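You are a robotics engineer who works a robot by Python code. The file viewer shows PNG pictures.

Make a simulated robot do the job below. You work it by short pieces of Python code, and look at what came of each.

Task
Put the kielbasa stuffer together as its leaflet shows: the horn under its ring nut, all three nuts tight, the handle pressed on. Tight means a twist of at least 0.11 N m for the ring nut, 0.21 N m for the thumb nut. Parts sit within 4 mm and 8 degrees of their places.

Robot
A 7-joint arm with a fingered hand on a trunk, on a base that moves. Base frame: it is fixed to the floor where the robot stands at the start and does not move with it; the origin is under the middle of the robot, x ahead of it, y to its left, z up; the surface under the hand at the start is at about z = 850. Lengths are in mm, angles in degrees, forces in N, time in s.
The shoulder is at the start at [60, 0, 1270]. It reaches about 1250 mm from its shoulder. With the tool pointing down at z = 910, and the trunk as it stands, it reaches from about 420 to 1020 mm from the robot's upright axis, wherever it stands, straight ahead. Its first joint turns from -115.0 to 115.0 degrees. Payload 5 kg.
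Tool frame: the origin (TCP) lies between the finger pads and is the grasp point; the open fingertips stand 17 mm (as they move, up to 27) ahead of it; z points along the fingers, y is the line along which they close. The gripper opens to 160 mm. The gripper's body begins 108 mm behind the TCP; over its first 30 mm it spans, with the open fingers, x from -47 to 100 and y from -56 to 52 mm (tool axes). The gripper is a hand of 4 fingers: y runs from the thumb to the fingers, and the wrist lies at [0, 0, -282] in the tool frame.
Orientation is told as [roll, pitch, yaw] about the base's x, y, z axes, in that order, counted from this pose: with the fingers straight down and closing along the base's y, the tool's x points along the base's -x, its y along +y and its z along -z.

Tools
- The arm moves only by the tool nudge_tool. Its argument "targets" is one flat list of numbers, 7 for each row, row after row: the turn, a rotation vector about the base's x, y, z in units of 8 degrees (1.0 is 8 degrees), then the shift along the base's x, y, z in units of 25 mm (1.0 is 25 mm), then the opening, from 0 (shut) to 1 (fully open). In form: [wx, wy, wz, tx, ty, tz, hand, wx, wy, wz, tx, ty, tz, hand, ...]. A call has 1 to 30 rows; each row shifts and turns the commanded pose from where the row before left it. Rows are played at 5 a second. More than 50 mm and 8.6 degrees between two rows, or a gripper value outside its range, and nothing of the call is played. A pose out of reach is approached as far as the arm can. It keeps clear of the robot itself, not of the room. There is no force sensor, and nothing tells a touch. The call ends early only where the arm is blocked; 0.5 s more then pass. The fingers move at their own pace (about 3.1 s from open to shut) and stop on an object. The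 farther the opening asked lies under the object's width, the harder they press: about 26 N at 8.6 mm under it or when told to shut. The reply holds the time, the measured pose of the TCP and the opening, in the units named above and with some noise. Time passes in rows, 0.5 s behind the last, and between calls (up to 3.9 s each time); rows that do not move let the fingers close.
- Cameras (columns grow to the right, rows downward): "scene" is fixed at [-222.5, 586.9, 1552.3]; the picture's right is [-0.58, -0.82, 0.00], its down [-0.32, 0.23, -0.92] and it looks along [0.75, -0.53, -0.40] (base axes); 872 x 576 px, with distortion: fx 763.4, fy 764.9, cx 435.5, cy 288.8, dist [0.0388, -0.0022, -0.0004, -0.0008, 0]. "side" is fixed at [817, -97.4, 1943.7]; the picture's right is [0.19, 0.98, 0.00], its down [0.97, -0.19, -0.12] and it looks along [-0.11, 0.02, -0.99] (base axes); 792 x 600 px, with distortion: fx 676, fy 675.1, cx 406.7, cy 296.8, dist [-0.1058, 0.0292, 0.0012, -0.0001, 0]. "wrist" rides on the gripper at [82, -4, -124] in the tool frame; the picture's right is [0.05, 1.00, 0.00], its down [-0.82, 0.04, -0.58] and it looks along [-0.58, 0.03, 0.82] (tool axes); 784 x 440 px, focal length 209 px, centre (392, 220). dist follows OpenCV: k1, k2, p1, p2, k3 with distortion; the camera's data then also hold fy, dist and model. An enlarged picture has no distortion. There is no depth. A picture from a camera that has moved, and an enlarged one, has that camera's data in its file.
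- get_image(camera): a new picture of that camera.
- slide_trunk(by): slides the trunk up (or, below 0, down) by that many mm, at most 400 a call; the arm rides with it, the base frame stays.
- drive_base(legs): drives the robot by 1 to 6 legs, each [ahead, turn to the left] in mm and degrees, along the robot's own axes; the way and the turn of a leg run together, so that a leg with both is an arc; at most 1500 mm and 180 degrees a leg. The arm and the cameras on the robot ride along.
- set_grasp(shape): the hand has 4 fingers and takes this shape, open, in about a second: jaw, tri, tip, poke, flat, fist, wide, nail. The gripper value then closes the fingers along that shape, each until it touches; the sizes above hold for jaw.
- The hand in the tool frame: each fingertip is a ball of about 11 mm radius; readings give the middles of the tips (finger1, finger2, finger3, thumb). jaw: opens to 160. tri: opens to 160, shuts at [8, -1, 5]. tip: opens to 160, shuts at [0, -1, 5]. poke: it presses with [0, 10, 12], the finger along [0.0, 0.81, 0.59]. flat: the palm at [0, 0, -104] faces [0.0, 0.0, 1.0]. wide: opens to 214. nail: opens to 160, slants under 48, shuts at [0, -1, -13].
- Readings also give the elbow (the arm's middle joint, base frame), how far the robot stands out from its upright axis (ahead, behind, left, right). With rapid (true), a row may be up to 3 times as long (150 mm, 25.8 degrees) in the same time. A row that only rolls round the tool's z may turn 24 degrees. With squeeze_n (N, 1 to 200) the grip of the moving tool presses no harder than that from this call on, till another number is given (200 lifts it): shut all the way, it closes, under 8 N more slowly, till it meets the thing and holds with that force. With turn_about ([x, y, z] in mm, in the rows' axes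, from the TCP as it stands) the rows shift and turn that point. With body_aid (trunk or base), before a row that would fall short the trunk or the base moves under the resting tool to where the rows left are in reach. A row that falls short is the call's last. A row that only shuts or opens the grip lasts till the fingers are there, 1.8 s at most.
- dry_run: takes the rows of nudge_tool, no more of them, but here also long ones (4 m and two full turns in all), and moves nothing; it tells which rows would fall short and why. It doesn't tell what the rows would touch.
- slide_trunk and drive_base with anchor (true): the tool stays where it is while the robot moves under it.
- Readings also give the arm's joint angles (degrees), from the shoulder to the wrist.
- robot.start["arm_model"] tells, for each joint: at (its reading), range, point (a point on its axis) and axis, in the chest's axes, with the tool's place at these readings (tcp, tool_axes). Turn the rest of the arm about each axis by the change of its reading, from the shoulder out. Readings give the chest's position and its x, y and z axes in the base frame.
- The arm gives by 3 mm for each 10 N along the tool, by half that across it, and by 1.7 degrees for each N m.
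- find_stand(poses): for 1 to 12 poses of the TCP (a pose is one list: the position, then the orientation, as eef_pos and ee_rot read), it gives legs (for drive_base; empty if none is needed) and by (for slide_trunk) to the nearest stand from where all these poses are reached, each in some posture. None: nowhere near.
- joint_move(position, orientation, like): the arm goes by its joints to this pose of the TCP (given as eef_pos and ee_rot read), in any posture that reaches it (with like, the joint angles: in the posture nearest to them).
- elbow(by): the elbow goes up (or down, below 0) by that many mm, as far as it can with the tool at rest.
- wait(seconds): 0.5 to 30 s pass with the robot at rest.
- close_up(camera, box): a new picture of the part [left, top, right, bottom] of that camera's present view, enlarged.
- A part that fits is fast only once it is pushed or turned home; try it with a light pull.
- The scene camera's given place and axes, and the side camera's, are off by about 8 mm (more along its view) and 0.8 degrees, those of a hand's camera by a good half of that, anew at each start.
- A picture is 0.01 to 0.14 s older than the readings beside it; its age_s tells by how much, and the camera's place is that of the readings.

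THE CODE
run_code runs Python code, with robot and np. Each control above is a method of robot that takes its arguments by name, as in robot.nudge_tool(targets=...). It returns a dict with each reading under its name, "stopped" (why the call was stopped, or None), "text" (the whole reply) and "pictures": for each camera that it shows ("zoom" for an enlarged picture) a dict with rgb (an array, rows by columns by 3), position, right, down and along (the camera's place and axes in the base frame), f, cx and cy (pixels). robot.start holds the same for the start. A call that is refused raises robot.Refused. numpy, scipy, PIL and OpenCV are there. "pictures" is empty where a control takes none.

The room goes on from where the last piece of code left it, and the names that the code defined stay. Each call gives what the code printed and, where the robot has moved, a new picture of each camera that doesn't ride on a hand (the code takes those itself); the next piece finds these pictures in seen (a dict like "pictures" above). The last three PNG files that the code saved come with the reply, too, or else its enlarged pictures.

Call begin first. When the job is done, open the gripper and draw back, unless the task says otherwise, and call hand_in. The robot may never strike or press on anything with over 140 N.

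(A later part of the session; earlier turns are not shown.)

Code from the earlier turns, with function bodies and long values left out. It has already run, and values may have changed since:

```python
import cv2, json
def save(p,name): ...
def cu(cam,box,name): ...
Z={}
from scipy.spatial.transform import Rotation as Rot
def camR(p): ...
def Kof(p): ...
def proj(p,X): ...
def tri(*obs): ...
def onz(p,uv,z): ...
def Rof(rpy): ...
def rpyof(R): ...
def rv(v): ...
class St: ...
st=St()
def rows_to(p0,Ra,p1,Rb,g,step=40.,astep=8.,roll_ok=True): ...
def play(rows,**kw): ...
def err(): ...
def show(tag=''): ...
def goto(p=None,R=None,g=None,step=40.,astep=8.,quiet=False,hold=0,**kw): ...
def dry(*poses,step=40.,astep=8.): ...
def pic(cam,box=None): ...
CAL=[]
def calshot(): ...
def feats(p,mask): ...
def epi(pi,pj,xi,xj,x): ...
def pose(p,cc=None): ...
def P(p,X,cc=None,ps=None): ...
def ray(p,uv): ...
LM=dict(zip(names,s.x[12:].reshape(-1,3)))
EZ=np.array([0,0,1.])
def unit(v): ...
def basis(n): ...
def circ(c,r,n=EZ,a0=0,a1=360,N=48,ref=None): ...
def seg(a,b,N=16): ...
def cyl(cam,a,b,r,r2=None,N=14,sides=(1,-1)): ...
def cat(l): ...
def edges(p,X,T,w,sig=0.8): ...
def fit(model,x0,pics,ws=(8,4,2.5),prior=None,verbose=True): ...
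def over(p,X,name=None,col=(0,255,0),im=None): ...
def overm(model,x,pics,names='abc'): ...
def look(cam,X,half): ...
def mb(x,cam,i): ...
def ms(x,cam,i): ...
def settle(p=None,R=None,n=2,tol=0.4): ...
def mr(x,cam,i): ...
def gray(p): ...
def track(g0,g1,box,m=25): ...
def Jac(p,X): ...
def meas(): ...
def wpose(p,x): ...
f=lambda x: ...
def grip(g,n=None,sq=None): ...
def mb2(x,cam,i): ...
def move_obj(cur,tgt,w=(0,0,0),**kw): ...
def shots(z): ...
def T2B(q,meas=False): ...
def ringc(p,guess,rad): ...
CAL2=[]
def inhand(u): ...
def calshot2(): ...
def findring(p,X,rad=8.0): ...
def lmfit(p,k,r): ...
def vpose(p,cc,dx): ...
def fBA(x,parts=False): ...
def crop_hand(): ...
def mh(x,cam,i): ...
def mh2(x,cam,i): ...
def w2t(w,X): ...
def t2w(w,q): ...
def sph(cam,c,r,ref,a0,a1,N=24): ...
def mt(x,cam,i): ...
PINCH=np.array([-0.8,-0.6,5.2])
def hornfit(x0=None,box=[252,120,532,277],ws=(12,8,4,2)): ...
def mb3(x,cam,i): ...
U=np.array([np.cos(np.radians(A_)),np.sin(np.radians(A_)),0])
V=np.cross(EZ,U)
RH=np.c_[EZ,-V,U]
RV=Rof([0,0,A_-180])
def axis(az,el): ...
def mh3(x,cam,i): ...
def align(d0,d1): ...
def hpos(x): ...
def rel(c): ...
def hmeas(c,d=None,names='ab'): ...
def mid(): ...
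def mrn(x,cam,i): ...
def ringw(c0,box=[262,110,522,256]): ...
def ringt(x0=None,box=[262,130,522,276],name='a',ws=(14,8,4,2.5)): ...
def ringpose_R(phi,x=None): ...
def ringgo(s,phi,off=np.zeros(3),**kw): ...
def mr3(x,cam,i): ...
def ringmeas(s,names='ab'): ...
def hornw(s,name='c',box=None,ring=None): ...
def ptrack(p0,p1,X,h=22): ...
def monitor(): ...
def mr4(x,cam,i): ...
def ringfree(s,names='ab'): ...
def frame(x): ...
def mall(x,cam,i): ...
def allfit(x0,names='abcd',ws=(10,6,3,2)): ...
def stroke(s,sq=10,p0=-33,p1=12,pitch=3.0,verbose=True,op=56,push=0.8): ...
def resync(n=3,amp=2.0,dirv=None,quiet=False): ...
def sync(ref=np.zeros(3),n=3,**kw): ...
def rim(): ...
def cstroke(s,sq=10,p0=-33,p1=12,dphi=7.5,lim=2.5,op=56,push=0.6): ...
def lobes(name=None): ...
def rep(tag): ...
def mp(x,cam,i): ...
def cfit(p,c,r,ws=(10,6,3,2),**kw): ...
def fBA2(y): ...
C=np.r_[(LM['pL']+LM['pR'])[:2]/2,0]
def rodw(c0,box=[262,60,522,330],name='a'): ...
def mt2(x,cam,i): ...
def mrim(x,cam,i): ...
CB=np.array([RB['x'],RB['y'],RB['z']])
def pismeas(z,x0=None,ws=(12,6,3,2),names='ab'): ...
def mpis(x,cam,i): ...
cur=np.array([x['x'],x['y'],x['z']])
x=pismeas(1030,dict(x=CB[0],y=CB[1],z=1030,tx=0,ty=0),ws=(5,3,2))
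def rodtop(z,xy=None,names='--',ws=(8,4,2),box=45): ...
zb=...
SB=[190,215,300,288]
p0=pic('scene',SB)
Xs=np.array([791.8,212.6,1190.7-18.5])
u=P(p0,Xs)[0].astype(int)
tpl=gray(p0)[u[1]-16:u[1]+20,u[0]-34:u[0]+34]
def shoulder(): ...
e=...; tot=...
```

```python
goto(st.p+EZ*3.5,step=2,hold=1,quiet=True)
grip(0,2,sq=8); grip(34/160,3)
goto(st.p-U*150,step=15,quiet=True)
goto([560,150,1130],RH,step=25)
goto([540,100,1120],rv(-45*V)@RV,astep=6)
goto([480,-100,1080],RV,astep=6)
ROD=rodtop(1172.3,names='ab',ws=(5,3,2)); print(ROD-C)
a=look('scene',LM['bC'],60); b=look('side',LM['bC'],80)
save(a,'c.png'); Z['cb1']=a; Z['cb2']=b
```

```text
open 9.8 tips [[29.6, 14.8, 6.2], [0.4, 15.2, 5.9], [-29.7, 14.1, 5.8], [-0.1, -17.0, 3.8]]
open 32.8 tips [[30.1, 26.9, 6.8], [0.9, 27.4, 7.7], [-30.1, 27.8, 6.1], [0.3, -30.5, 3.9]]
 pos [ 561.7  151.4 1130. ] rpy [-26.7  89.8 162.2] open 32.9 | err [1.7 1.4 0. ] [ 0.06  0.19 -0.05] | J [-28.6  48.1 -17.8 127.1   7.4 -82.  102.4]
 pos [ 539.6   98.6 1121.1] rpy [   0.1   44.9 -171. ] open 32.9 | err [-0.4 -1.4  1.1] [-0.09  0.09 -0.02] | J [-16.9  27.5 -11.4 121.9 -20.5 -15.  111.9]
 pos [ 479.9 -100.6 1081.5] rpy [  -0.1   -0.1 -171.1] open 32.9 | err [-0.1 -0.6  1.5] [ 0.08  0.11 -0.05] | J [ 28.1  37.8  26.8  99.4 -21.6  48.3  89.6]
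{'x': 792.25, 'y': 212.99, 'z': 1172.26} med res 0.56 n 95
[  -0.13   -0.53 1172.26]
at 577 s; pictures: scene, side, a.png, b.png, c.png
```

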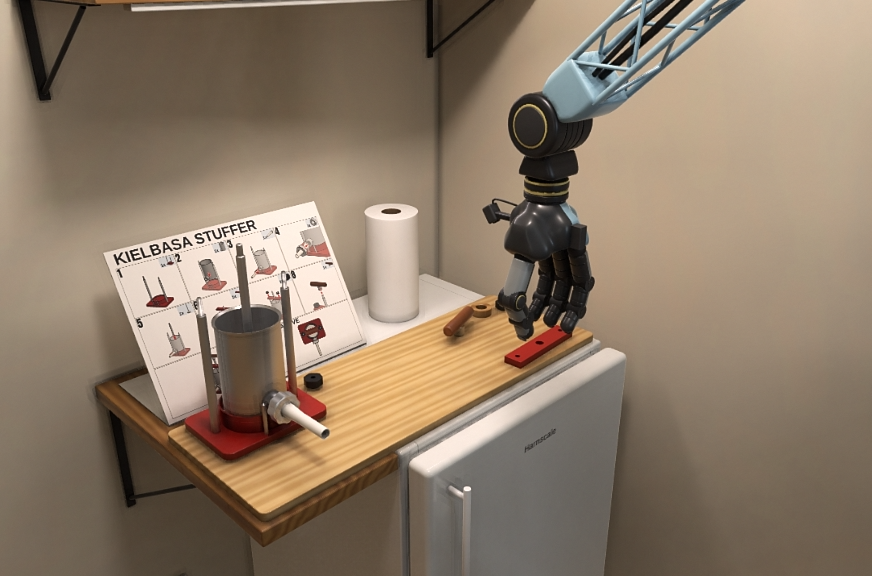

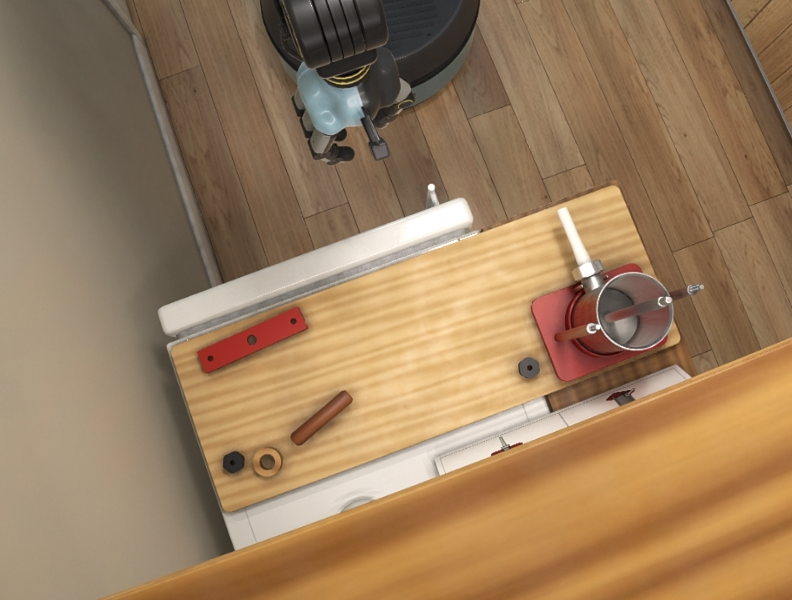

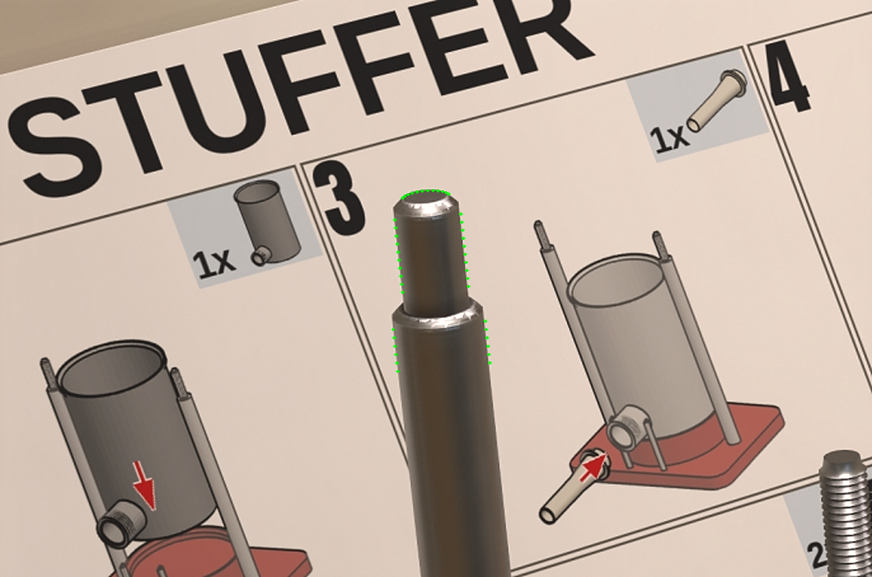

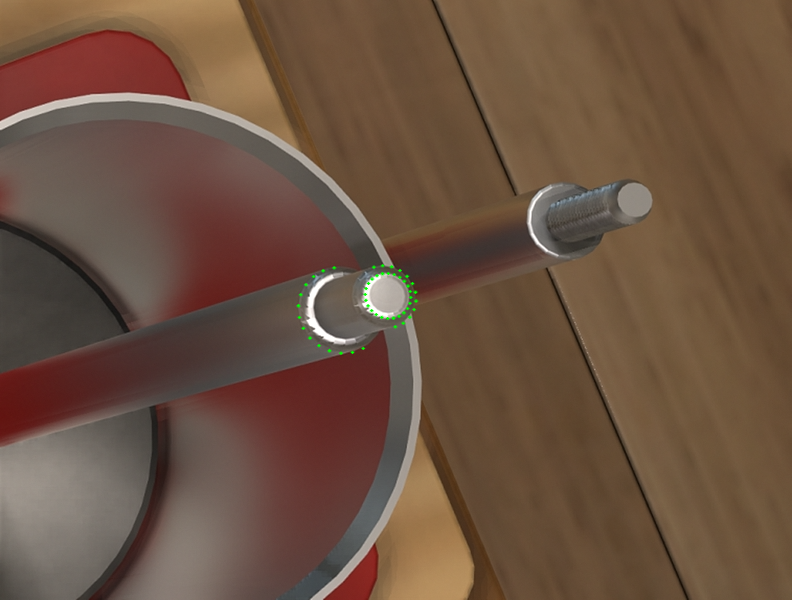

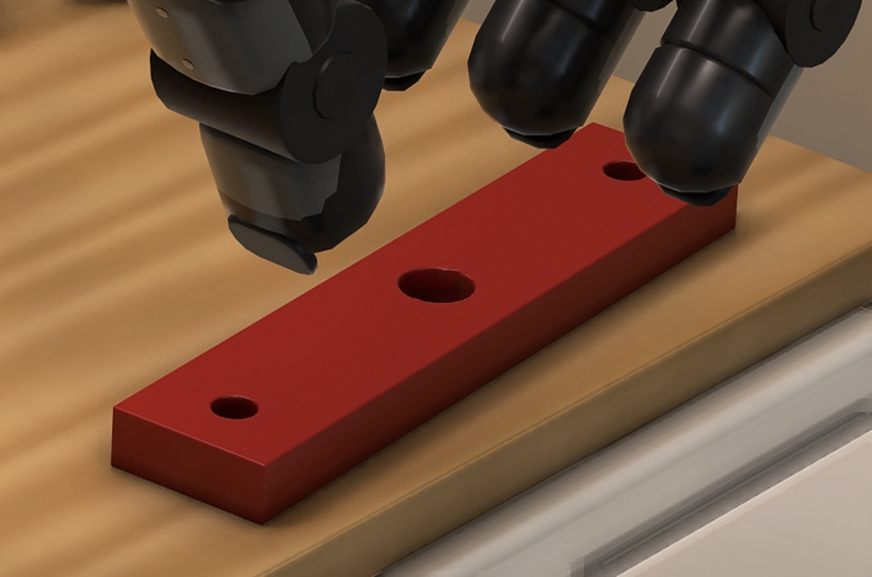

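```python
sa=pic('scene',[60,0,260,60]); sb=pic('side',[560,320,792,470])
save(sa,'a.png'); save(sb,'b.png')
hw=look('scene',T2B([0,0,-282]),110); save(hw,'c.png'); print(P(hw,T2B([0,0,-282])), hw['f']/np.linalg.norm(T2B([0,0,-282])-pose(hw)[0]))
```

```text
[[435.04 287.95]] 2.54364345533157
at 577 s; pictures: a.png, b.png, c.png
```

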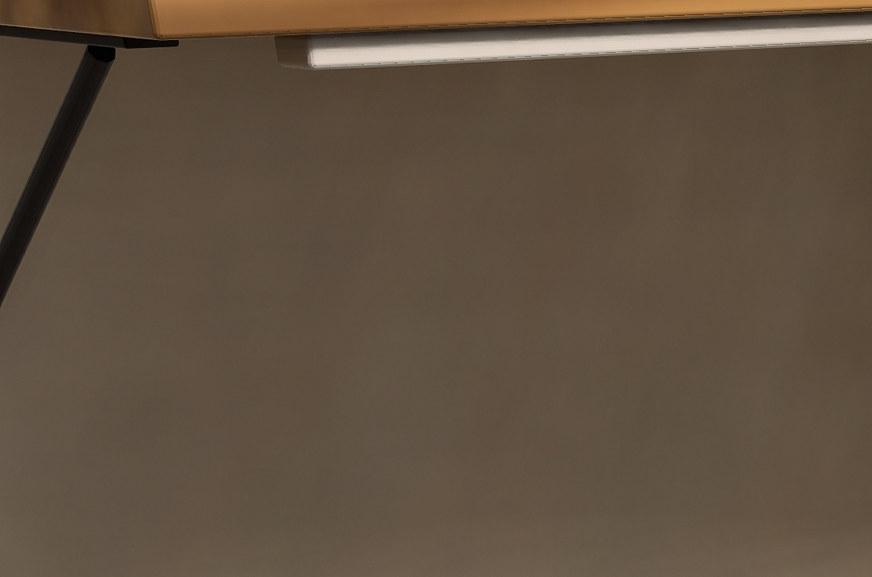

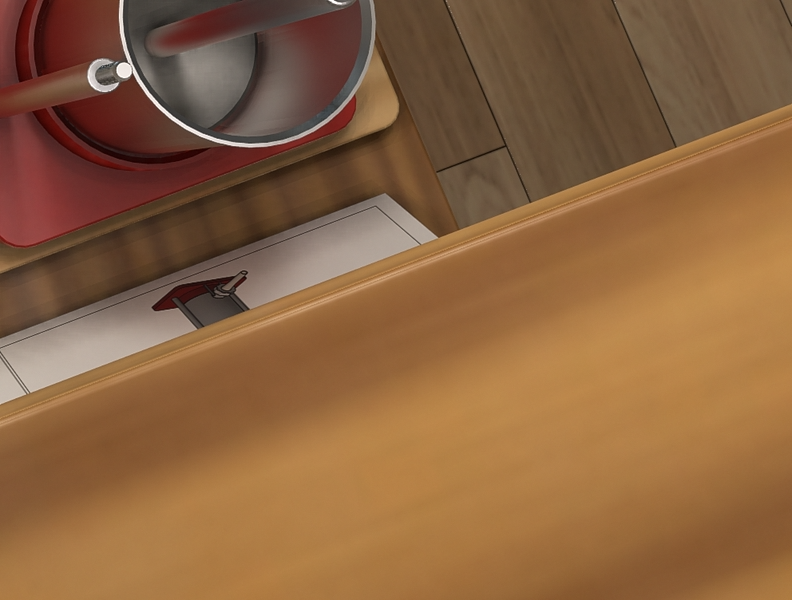

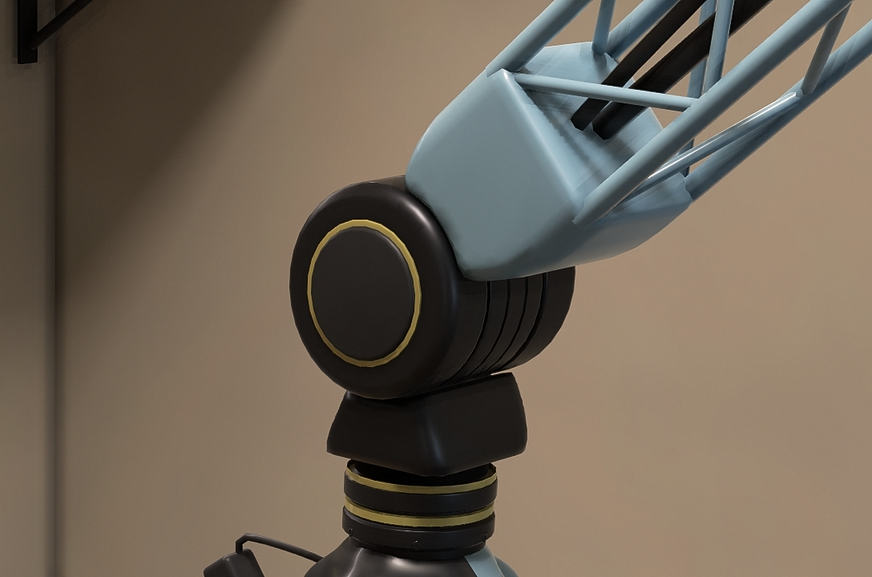

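```python
def plane(p,u1,u2):
    o,v1=ray(p,u1);_,v2=ray(p,u2); n=unit(np.cross(v1,v2)); return n,n@o
n1,d1=plane(sa,(160,38),(860,12)); n2,d2=plane(sb,(5,403),(786,107))
for v in (-550,-72,0,72):
    X=np.linalg.solve(np.array([n1,n2,V]),[d1,d2,C@V+v]); print('shelf edge at V',v,'U offset %.1f'%((X-C)@U),'z %.1f'%X[2])
o,v=ray(sa,(312,68)); 
for du in (45,70,100): t=(du-(o-C)@U)/(v@U); print('lamp if U',du,o+v*t,(o+v*t-C)@V)
def mbar(x,cam,i,holes=True):
    c=np.array([x['x'],x['y'],x['z']]); Rb=rv([x['tx'],x['ty'],0])@rv([0,0,x['a']]); u,v,n=Rb.T; L,W=x['L']/2,x['W']/2; l=[]
    l+=[circ(c,7.8,n=n,N=24),circ(c+72*v,4.85,n=n,N=16),circ(c-72*v,4.85,n=n,N=16)]
    for s in (1,-1): l+=[seg(c+s*W*u-(L-3)*v,c+s*W*u+(L-3)*v,24),seg(c+s*L*v-(W-3)*u,c+s*L*v+(W-3)*u,8)]
    if i==0: l+=[seg(c-W*u-(L-3)*v-n*x['T'],c-W*u+(L-3)*v-n*x['T'],24),seg(c+L*v-(W-3)*u-n*x['T'],c+L*v+(W-3)*u-n*x['T'],8)]
    return cat(l)
pl=[Z['cb1'],Z['cb2']]
CBm=fit(mbar,dict(x=713.2,y=-331,z=879.9,a=13.1,tx=0,ty=0,L=172,W=40,T=14),pl,ws=(8,4,2),prior=dict(tx=.01,ty=.01)); overm(mbar,CBm,pl,'ab')
pa=look('scene',C+EZ*1095,62)
def mpost(x,cam,i):
    l=[]
    for k in ('pL','pR'):
        c=np.r_[LM[k][:2],0]; l+=[circ(c+EZ*x['zs'],x['r'],ref=cam-c,a0=-80,a1=80,N=14),cyl(cam,c+EZ*1086,c+EZ*1104,x['rs'],N=10),cyl(cam,c+EZ*1050,c+EZ*1075,x['R'],N=10)]
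    return cat(l)
x=fit(mpost,dict(zs=1081.5,r=6.5,rs=4,R=7),[pa],ws=(6,3,2)); overm(mpost,x,[pa],'c')
```

```text
shelf edge at V -550 U offset 47.1 z 1498.4
shelf edge at V -72 U offset 45.4 z 1500.6
shelf edge at V 0 U offset 45.1 z 1500.9
shelf edge at V 72 U offset 44.9 z 1501.2
lamp if U 45 [ 823.42  305.65 1491.74] 86.17742606161731
lamp if U 70 [ 849.86  298.51 1490.03] 75.01594279918524
lamp if U 100 [ 881.57  289.95 1487.98] 61.62216288426665
{'x': 713.17, 'y': -331.01, 'z': 879.81, 'a': 13.12, 'tx': 0.11, 'ty': 0.0, 'L': 175.83, 'W': 37.44, 'T': 13.45} med res 0.16 n 276
{'zs': 1081.48, 'r': 7.21, 'rs': 4.14, 'R': 6.63} med res 0.53 n 101
at 577 s; pictures: a.png, b.png, c.png
```

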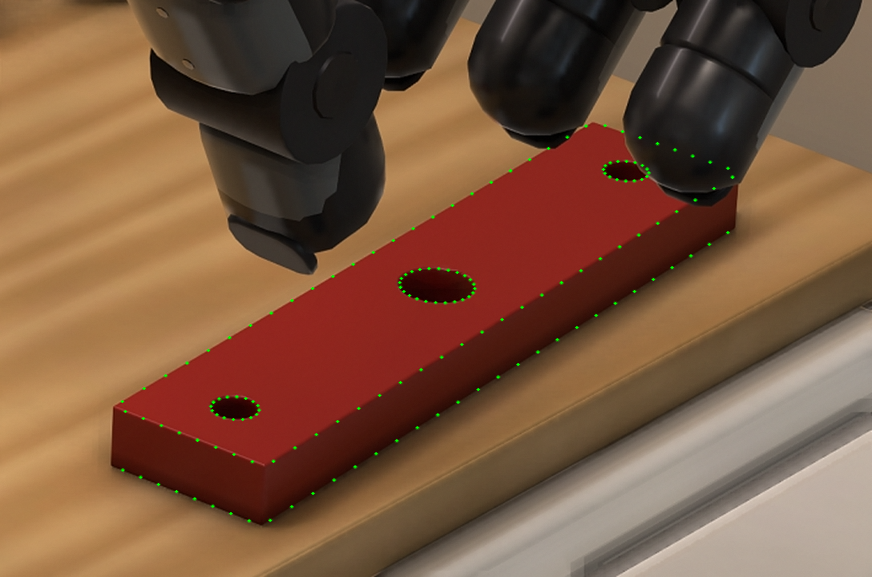

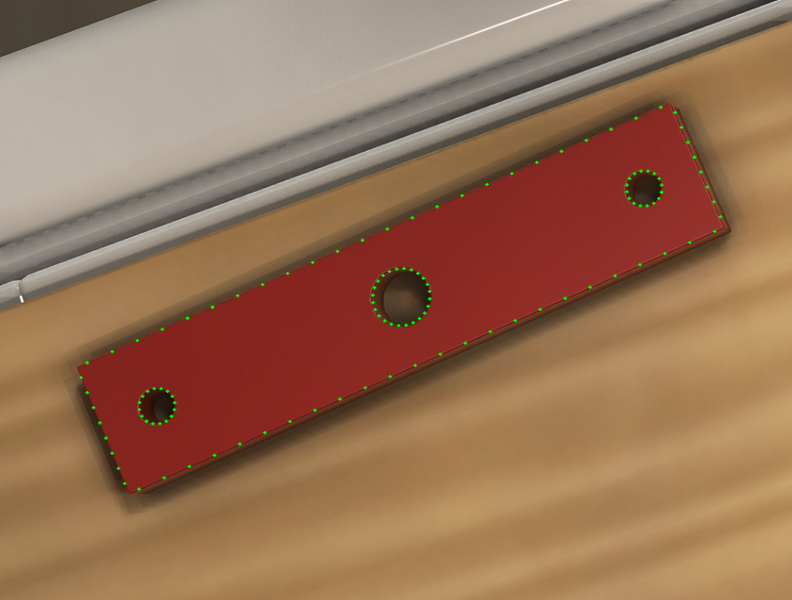

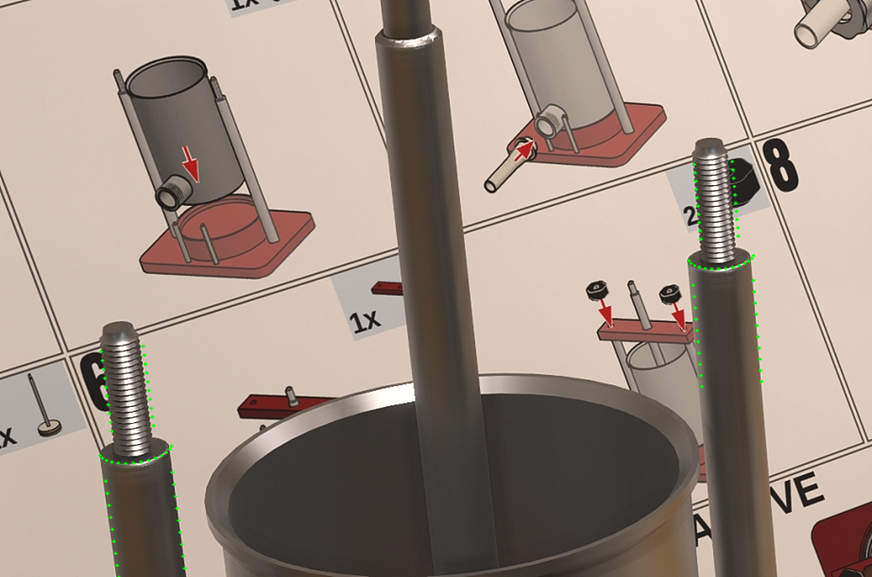

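```python
goto([440,-130,1080],[0,0,-100],g=54/160,quiet=True)
r=robot.drive_base(legs=[[250,0]]); st.r=r; print(r['stopped'],r['eef_pos'],r['ee_rot'],r['robot x, y, heading'])
st.p=np.array(r['eef_pos'],float); st.R=Rof(r['ee_rot']); sync()
bc=np.array([CBm['x'],CBm['y'],CBm['z']])
Rg=Rof([0,0,CBm['a']-90])@rv([-2.5,0,0])
goto(bc+EZ*110,Rg,step=30); goto(bc+EZ*28,Rg,step=15,hold=3); print(st.r['elbow'])
def barw(x0,box=[262,20,522,330],name='a',ws=(12,6,3,2),prior=None):
    w=pic('wrist',box)
    def m(x,cam,i):
        c=np.array([x['x'],x['y'],x['z']]); Rb=rv([x['tx'],x['ty'],0])@rv([0,0,x['a']]); u,v,n=Rb.T; W=18.72
        l=[circ(c,7.8,n=n,N=30),circ(c+72*v,4.85,n=n,N=24),circ(c-72*v,4.85,n=n,N=12),seg(c+87.9*v-15*u,c+87.9*v+15*u,10)]
        for s in (1,-1): l+=[seg(c+s*W*u+48*v,c+s*W*u+84*v,14),seg(c+s*W*u-12*v,c+s*W*u+12*v,6)]
        return cat(l)
    x=fit(m,{k:x0[k] for k in ('x','y','z','a','tx','ty')},[w],ws=ws,prior=prior); overm(m,x,[w],name); return x,w
x,w=barw(dict(CBm,tx=0,ty=0),prior=dict(tx=.01,ty=.01)); c=np.array([x['x'],x['y'],x['z']]); print('bar - pinch',c-t2w(w,PINCH))
```

```text
None [697.9, -128.4, 1081.1] [0.1, 0.0, -99.8] [7.0, -1.7, 0.1]
free-air error (U,V,z) [0.56 1.63 1.23] rot [0. 0. 0.]
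 pos [ 713.3 -330.8  991.8] rpy [  2.3  -0.1 -77. ] open 52.4 | err [0.13 0.21 1.99] [-0.14  0.17 -0.12] | J [ 57.   54.4  43.9  93.6 -45.7  49.3  -7.9]
 pos [ 712.8 -331.6  908.2] rpy [  2.3  -0.2 -77.3] open 52.4 | err [-0.37 -0.59  0.39] [-0.24  0.15 -0.42] | J [ 54.9  60.5  40.2  93.  -50.9  44.1  -4.5]
[345.9, -351.4, 1487.3]
{'x': 714.09, 'y': -332.15, 'z': 880.13, 'a': 13.25, 'tx': 0.0, 'ty': 0.0} med res 0.24 n 122
bar - pinch [  1.49   0.33 -22.85]
at 589 s; pictures: scene, side, a.png
```

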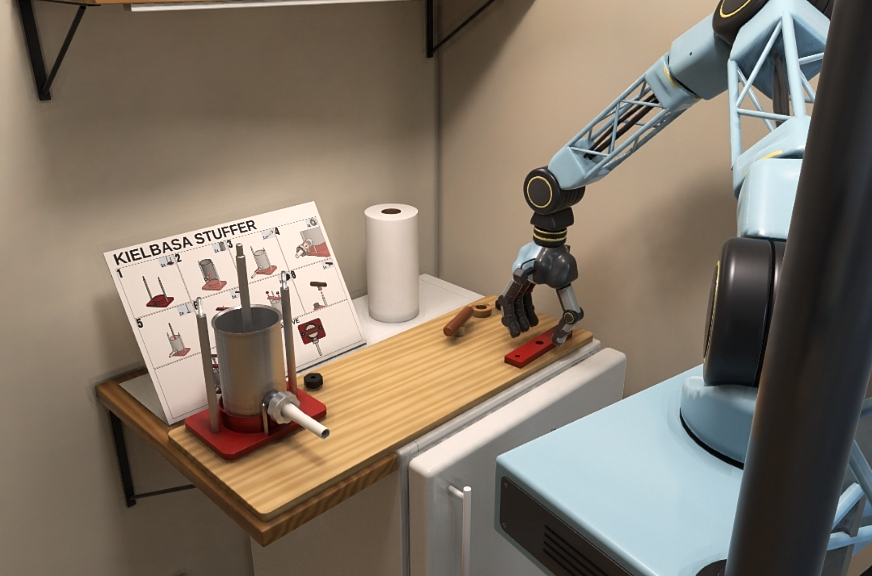

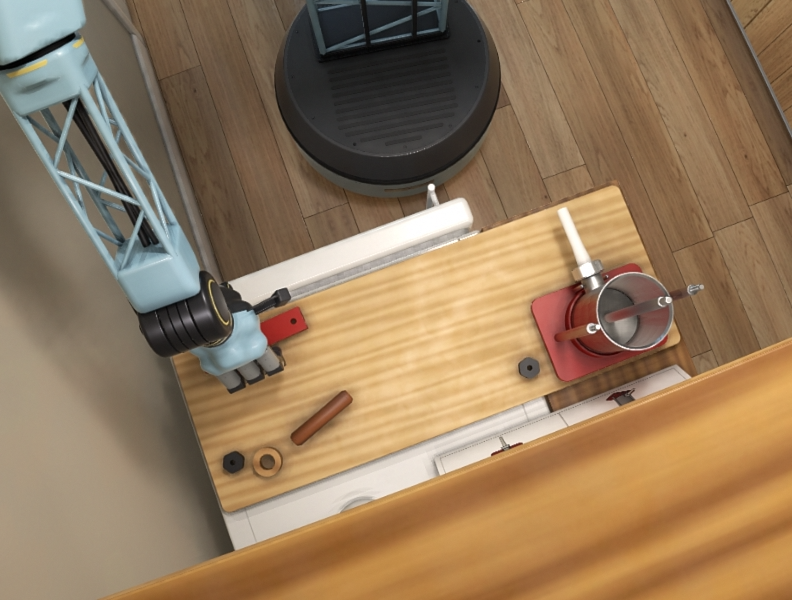

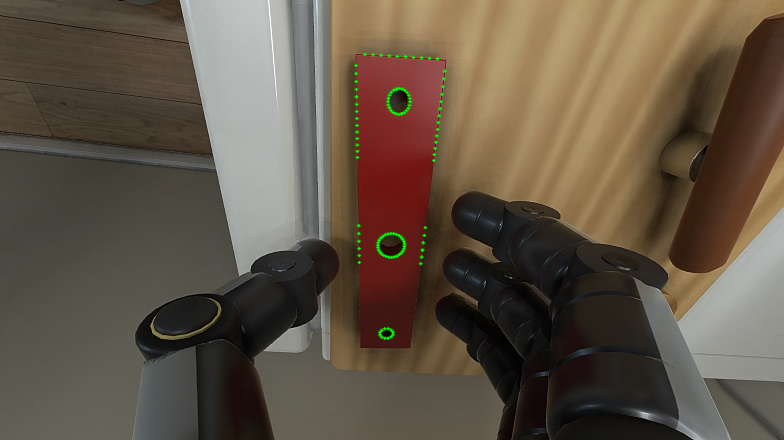

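```python
goto(st.p+[1.2,0.3,-19],rv([0,0,0.4])@st.R,g=46/160,step=6,hold=3,quiet=True)
def barrel_(x0):
    x,w=barw(x0,box=[252,20,532,320],prior=dict(tx=.01,ty=.01),ws=(8,4,2)); c=np.array([x['x'],x['y'],x['z']]); e=c-t2w(w,PINCH); print('bar - pinch',e,'tips z',np.array(st.r['fingertips'])[:,2],'rot err',err()[1]); return x,e
x,e=barrel_(x)
for k in range(3):
    goto(st.p+[0,0,-2],step=2,hold=3,quiet=True); x,e=barrel_(x)
save(look('scene',bc,55),'b.png')
```

```text
{'x': 713.36, 'y': -332.03, 'z': 881.01, 'a': 13.13, 'tx': 0.0, 'ty': 0.0} med res 0.24 n 122
bar - pinch [-0.35 -1.14 -1.47] tips z [6.3 6.4 6.1 4.3] rot err [-0.24  0.15 -0.22]
{'x': 713.27, 'y': -331.48, 'z': 880.73, 'a': 13.16, 'tx': 0.0, 'ty': 0.0} med res 0.25 n 122
bar - pinch [ 0.07 -0.79  0.45] tips z [6.3 6.4 6.1 4.3] rot err [-0.26  0.25 -0.22]
{'x': 712.55, 'y': -332.31, 'z': 879.48, 'a': 13.19, 'tx': 0.0, 'ty': 0.0} med res 0.24 n 122
bar - pinch [-0.63 -1.52 -0.41] tips z [6.3 6.4 6.1 4.3] rot err [-0.31  0.44 -0.12]
{'x': 712.99, 'y': -331.13, 'z': 881.52, 'a': 13.18, 'tx': 0.0, 'ty': 0.0} med res 0.24 n 122
bar - pinch [-1.68  0.18  1.33] tips z [6.3 6.4 6.1 3.6] rot err [-0.55  0.59 -0.32]
at 593 s; pictures: scene, side, a.png, b.png
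```

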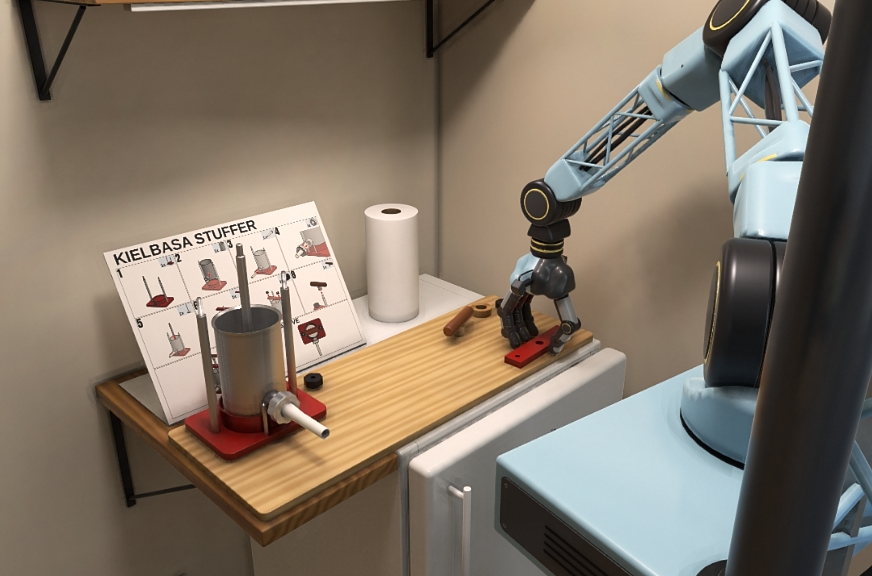

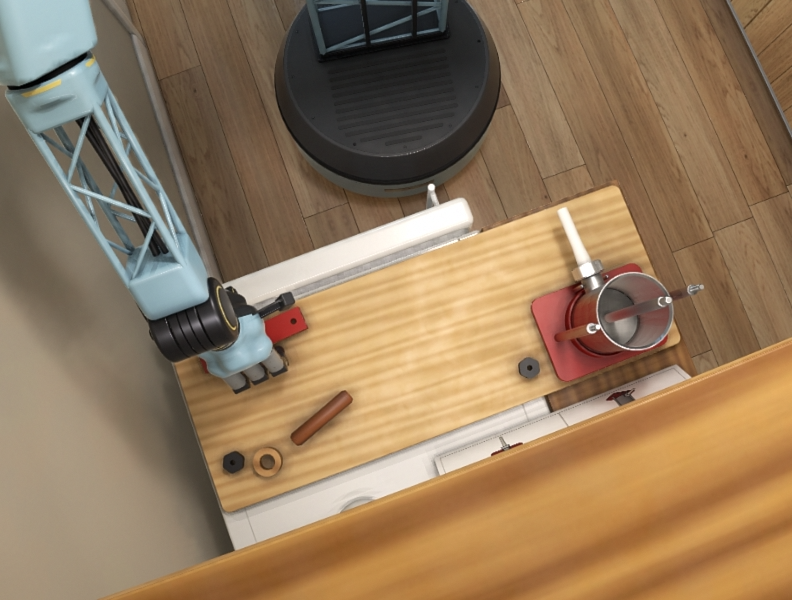

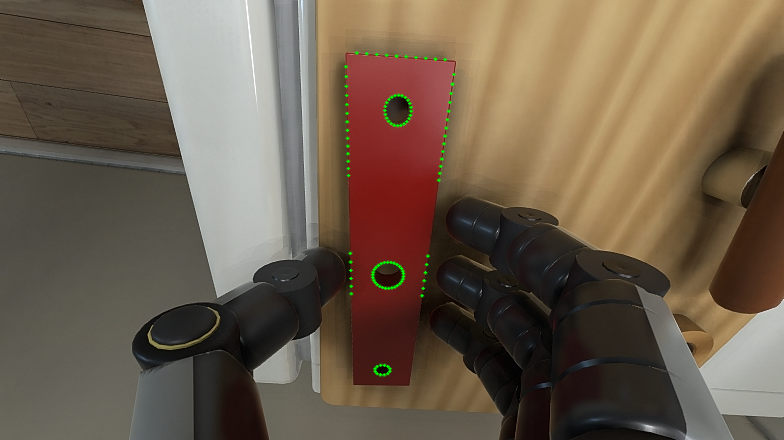

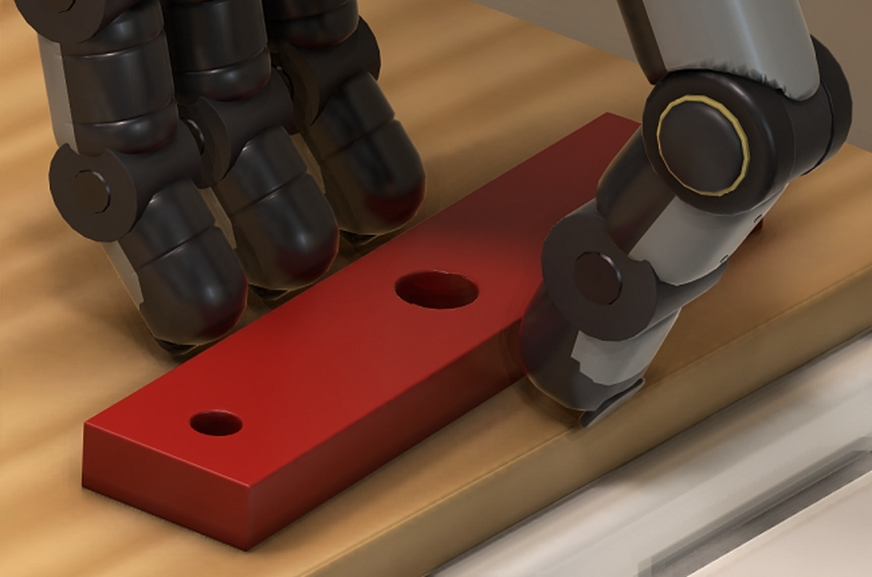

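```python
goto(st.p+[0,0,1.8],hold=1,quiet=True)
grip(0,3,sq=10); grip(0,2,sq=20)
x,e=barrel_(x)
goto(st.p+[0,0,10],step=2,hold=3)
def bart(x0,name='a',ws=(10,5,3,2)):
    x,w=barw(x0,box=[252,20,532,320],ws=ws,name=name); c=np.array([x['x'],x['y'],x['z']]); Rb=rv([x['tx'],x['ty'],0])@rv([0,0,x['a']])
    q=w2t(w,c); Rq=Rof(w['rpy']).T@Rb; print('in tool',q,'normal',Rq[:,2],'long axis',Rq[:,1]); return x,q,Rq
x0=dict(x); x0['z']+=8
x,q,Rq=bart(x0); print(st.r['fingertips'])
save(look('scene',bc+EZ*8,55),'b.png')
```

```text
open 34.2 tips [[30.6, 25.2, 5.6], [-0.1, 26.2, 5.6], [-30.3, 26.2, 5.9], [-0.1, -31.1, 4.2]]
open 33.2 tips [[30.1, 25.2, 6.2], [0.5, 25.4, 5.8], [-29.5, 24.3, 6.5], [-0.1, -31.1, 4.2]]
{'x': 712.53, 'y': -333.54, 'z': 878.7, 'a': 13.42, 'tx': 0.0, 'ty': 0.0} med res 0.24 n 122
bar - pinch [-0.14 -1.15 -0.79] tips z [6.2 5.8 6.5 4.2] rot err [-0.33  0.54 -0.22]
 pos [ 714.7 -330.1  893.8] rpy [  2.3  -0.2 -76.8] open 33.1 | err [ 0.33  0.61 -0.81] [-0.24  0.15 -0.32] | J [ 54.   61.4  39.1  92.5 -51.   43.2  -4.9]
{'x': 713.26, 'y': -331.44, 'z': 889.05, 'a': 13.34, 'tx': 0.62, 'ty': -0.9} med res 0.23 n 122
in tool [-0.96 -1.9   4.68] normal [-0.01  0.02 -1.  ] long axis [ 1.   -0.   -0.01]
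[[30.1, 25.2, 6.2], [0.5, 25.4, 5.8], [-29.5, 24.3, 6.5], [0.5, -30.0, 3.5]]
at 597 s; pictures: scene, side, a.png, b.png
```

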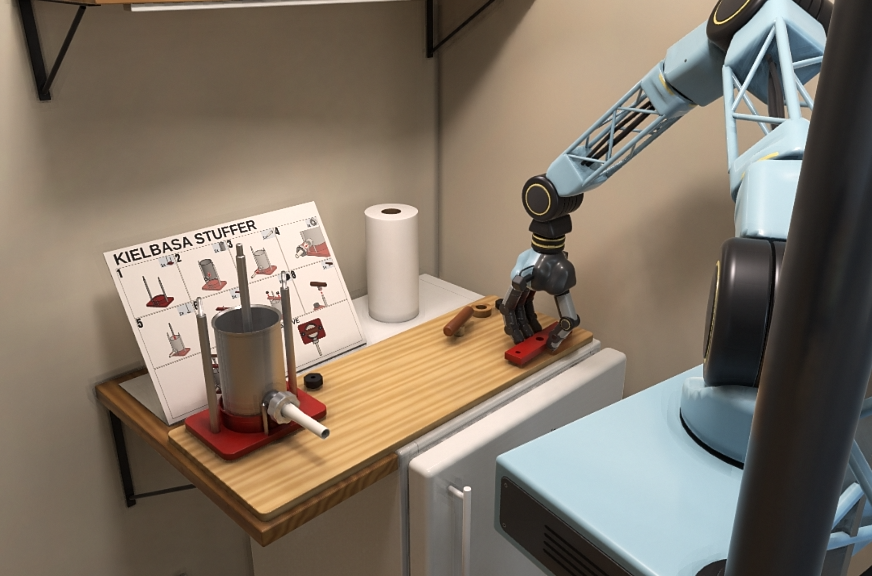

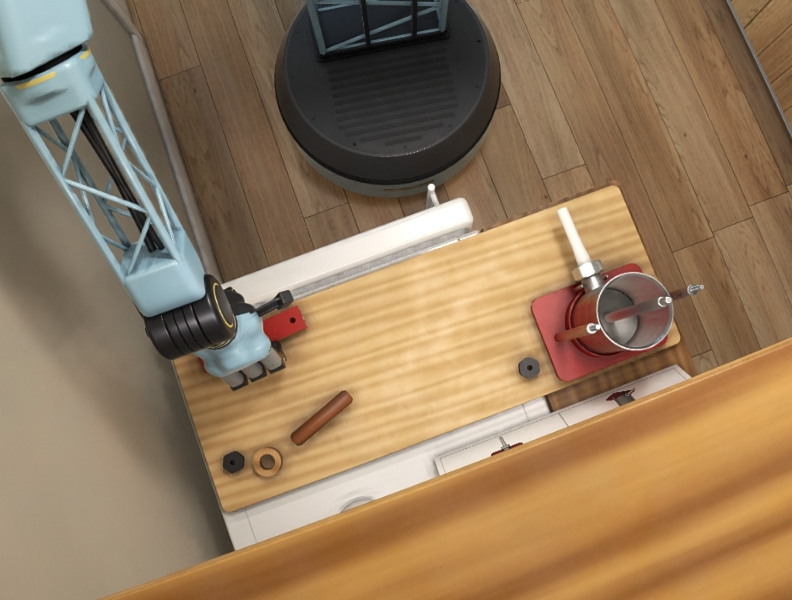

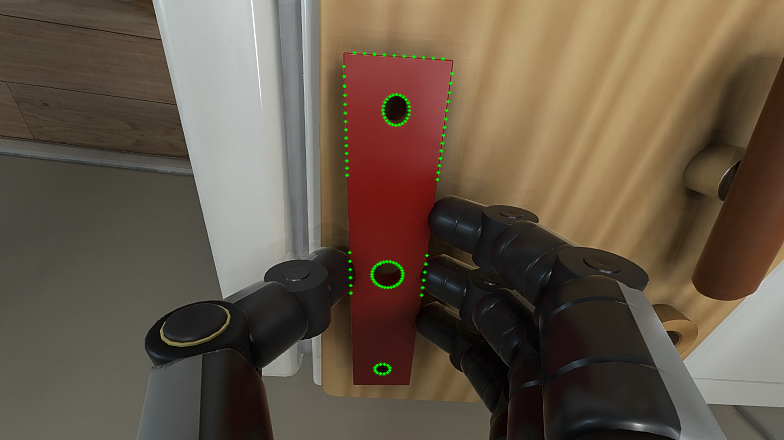

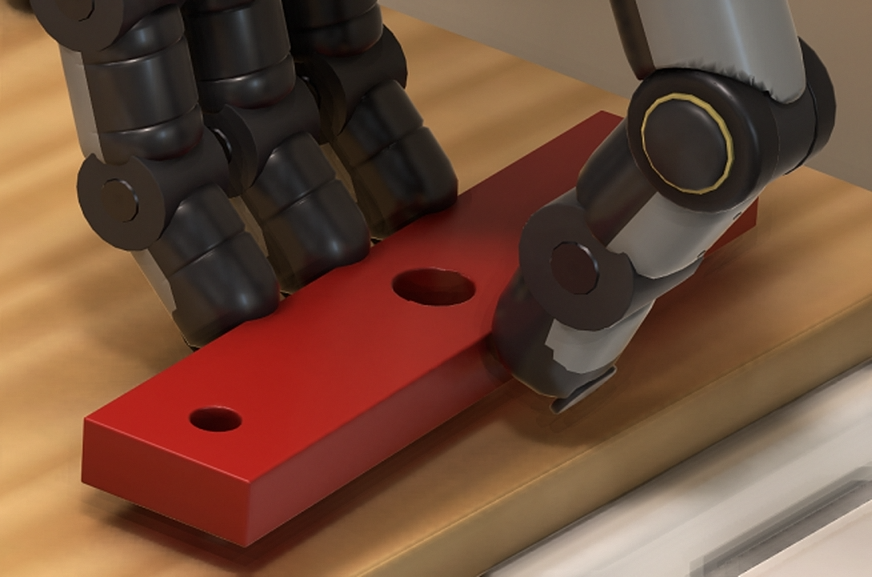

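```python
st.r=robot.wait(seconds=10)
x,q,Rq=bart(x,ws=(5,3,2))
p0=st.p.copy()
goto(p0+[0,0,12],step=12,quiet=True); goto(p0+[0,25,12],step=25,quiet=True); goto(p0,step=25,quiet=True,hold=3)
x,q,Rq=bart(x,ws=(8,4,2)); print(st.r['fingertips'],st.r['opening'])
```

```text
{'x': 713.23, 'y': -331.56, 'z': 888.95, 'a': 13.33, 'tx': 0.62, 'ty': -1.23} med res 0.23 n 122
in tool [-0.97 -1.93  4.68] normal [-0.01  0.02 -1.  ] long axis [ 1.   -0.   -0.01]
{'x': 712.41, 'y': -333.27, 'z': 888.22, 'a': 13.34, 'tx': 0.54, 'ty': -1.26} med res 0.22 n 122
in tool [-1.8  -3.29  4.96] normal [-0.01  0.02 -1.  ] long axis [ 1.   -0.   -0.01]
[[30.1, 25.2, 6.2], [0.5, 25.4, 5.8], [-29.5, 24.3, 6.5], [0.5, -30.0, 3.5]] 33.1
at 610 s; pictures: scene, side, a.png
```

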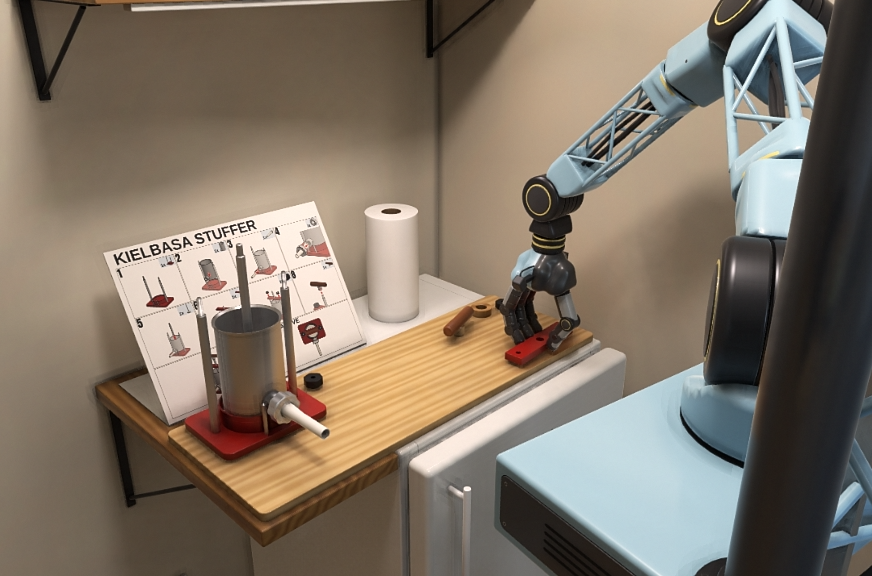

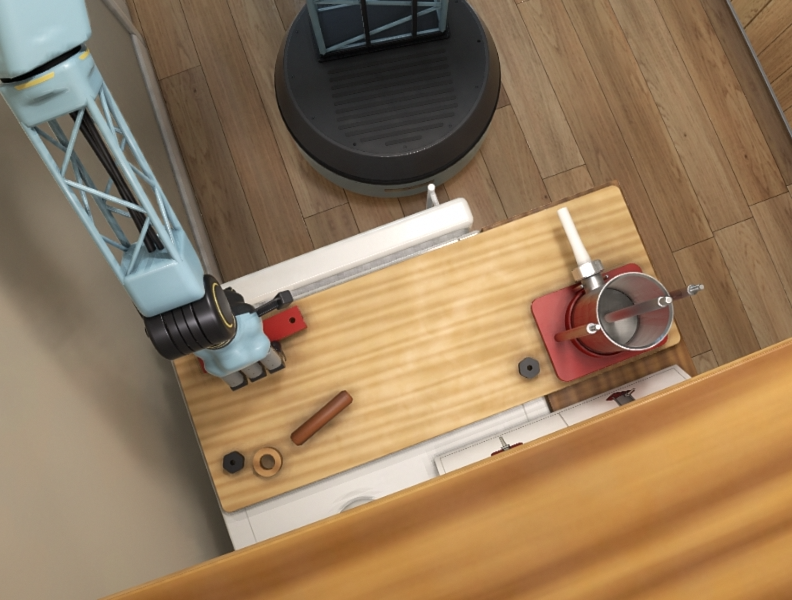

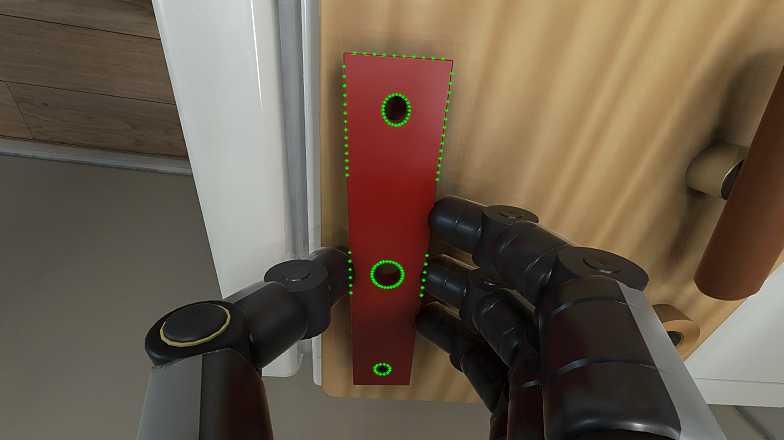

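```python
allw=[c[0] for c in CAL]+[d['full'] for d in CAL2]
ms_=np.array([Rof(p['rpy']).T@(np.array(p['position'])-p['tcp']) for p in allw]); print(ms_.mean(0),ms_.std(0))
Rm_=Rot.from_matrix(np.array([camR(p)@Rof(p['rpy']) for p in allw])); RM=Rm_.mean().as_matrix(); print(np.degrees((Rm_*Rm_.mean().inv()).as_rotvec()).std(0))
TM=ms_.mean(0)
_pic=pic
def pic(cam,box=None):
    p=_pic(cam,box)
    if cam=='wrist':
        Rw=Rof(p['rpy']); p['position']=p['tcp']+Rw@TM; Rc=RM@Rw.T; p['right'],p['down'],p['along']=Rc
    return p
x,q,Rq=bart(x,ws=(8,4,2))
goto(st.p+[0,0,3],quiet=True,hold=3); x['z']+=3
x,q,Rq=bart(x,ws=(8,4,2))
```

```text
[  82.08   -4.24 -123.58] [0.89 1.15 1.12]
[0.06 0.07 0.08]
{'x': 713.44, 'y': -331.33, 'z': 888.41, 'a': 13.24, 'tx': 0.46, 'ty': -0.88} med res 0.21 n 122
in tool [-0.14 -1.83  4.82] normal [-0.01  0.02 -1.  ] long axis [ 1.   -0.   -0.01]
{'x': 713.95, 'y': -331.81, 'z': 890.05, 'a': 13.21, 'tx': 0.44, 'ty': -0.71} med res 0.2 n 122
in tool [-0.13 -1.82  4.78] normal [-0.01  0.03 -1.  ] long axis [ 1.    0.   -0.01]
at 611 s; pictures: scene, side, a.png
```

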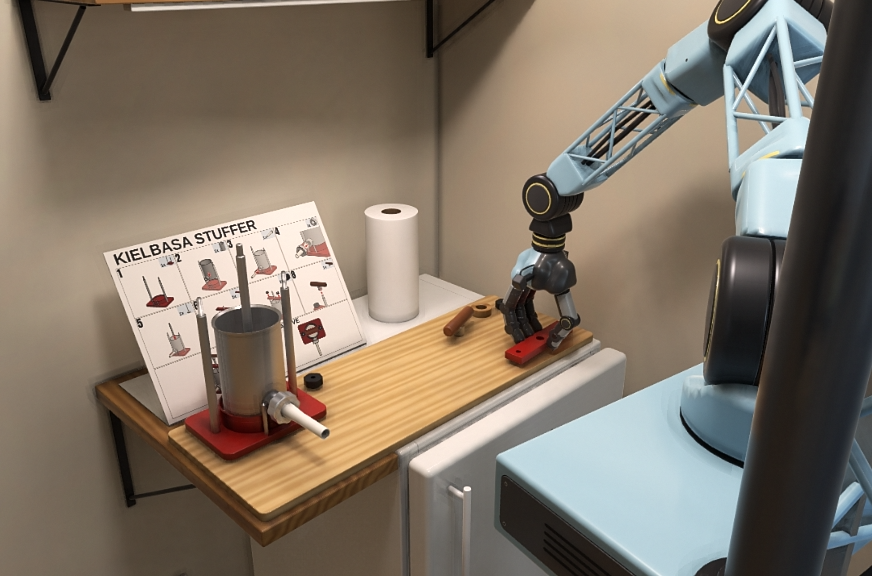

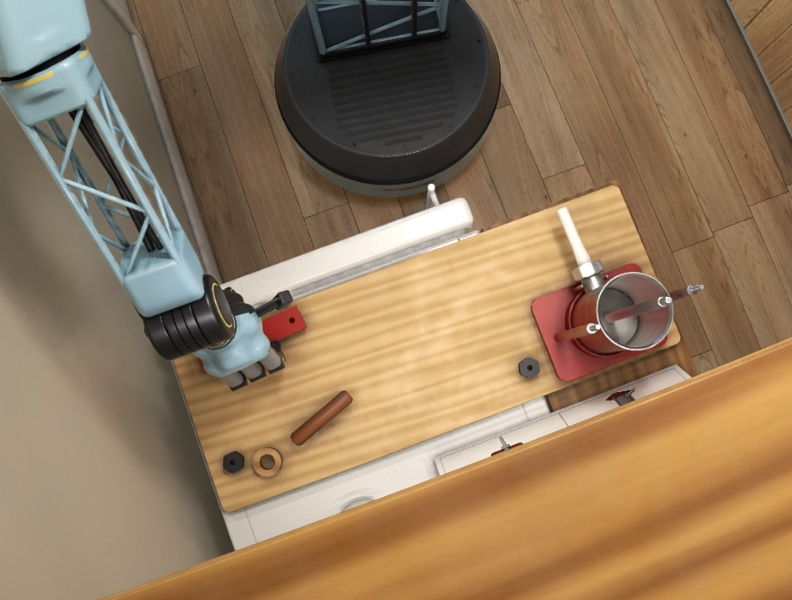

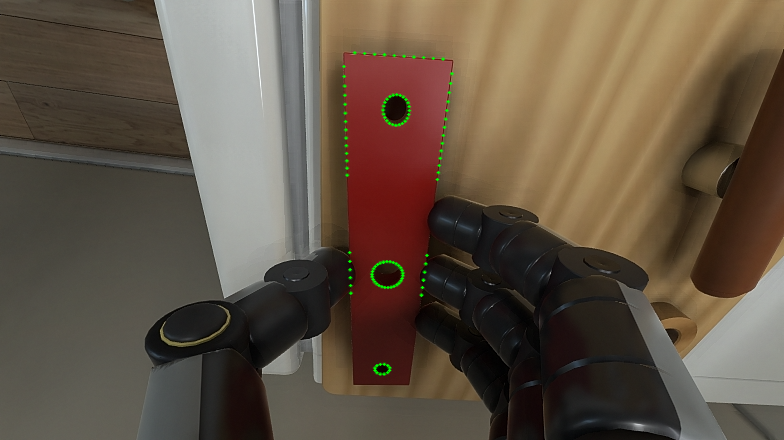

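```python
BQ,BR=q.copy(),Rq.copy()
def bar_pose(ctr,lean=0.,az=None):
    Rb=rv(-lean*V)@rv([0,0,8.9 if az is None else az]); R=Rb@BR.T; return np.array(ctr)-R@BQ,R
def shelf_clear(p=None,R=None,elb=None):
    p=st.p if p is None else p; R=st.R if R is None else R; elb=np.array(st.r['elbow']) if elb is None else elb
    wv=p-282*R[:,2]; ax=unit(np.cross(wv-elb,R[:,2])); u,v=basis(ax); a=np.linspace(0,2*np.pi,72)[:,None]
    pts=np.vstack([wv+s*52*ax+42*(np.cos(a)*u+np.sin(a)*v) for s in (-1,0,1)])
    du=45-(pts-C)@U; dz=1501-pts[:,2]
    d=np.where((du>0)|(dz>0),np.hypot(np.maximum(du,0),np.maximum(dz,0)),np.maximum(du,dz))
    return round(float(d.min()),1),round(float(np.degrees(np.arctan2(*(wv-elb)[[1,0]]))),1)
goto(st.p+[0,0,100],step=15,quiet=True)
goto([670,-100,1060],step=20,quiet=True)
goto(*bar_pose(C-130*U+EZ*1130-150*V),step=20,quiet=True)
goto(*bar_pose(C-110*U+EZ*1196),step=20); print(st.r['elbow'],st.r['fingertips'])
for lean in (0,2,3): print(lean,shelf_clear(*bar_pose(C+EZ*1193,lean)))
```

```text
pos [ 686.   196.6 1200.6] rpy [  1.6  -0.5 -81. ] open 33.1 | err [ 0.64 -0.23 -0.23] [-0.02 -0.1   0.11] | J [ 21.9  34.   54.4 101.1 -32.8  60.4  35.4]
[357.3, -77.8, 1668.4] [[30.1, 25.2, 6.2], [0.5, 25.4, 5.8], [-29.5, 24.3, 6.5], [0.5, -30.0, 3.5]]
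0 (-2.8, 34.3)
2 (4.4, 34.8)
3 (8.7, 35.0)
at 620 s; pictures: scene, side
```

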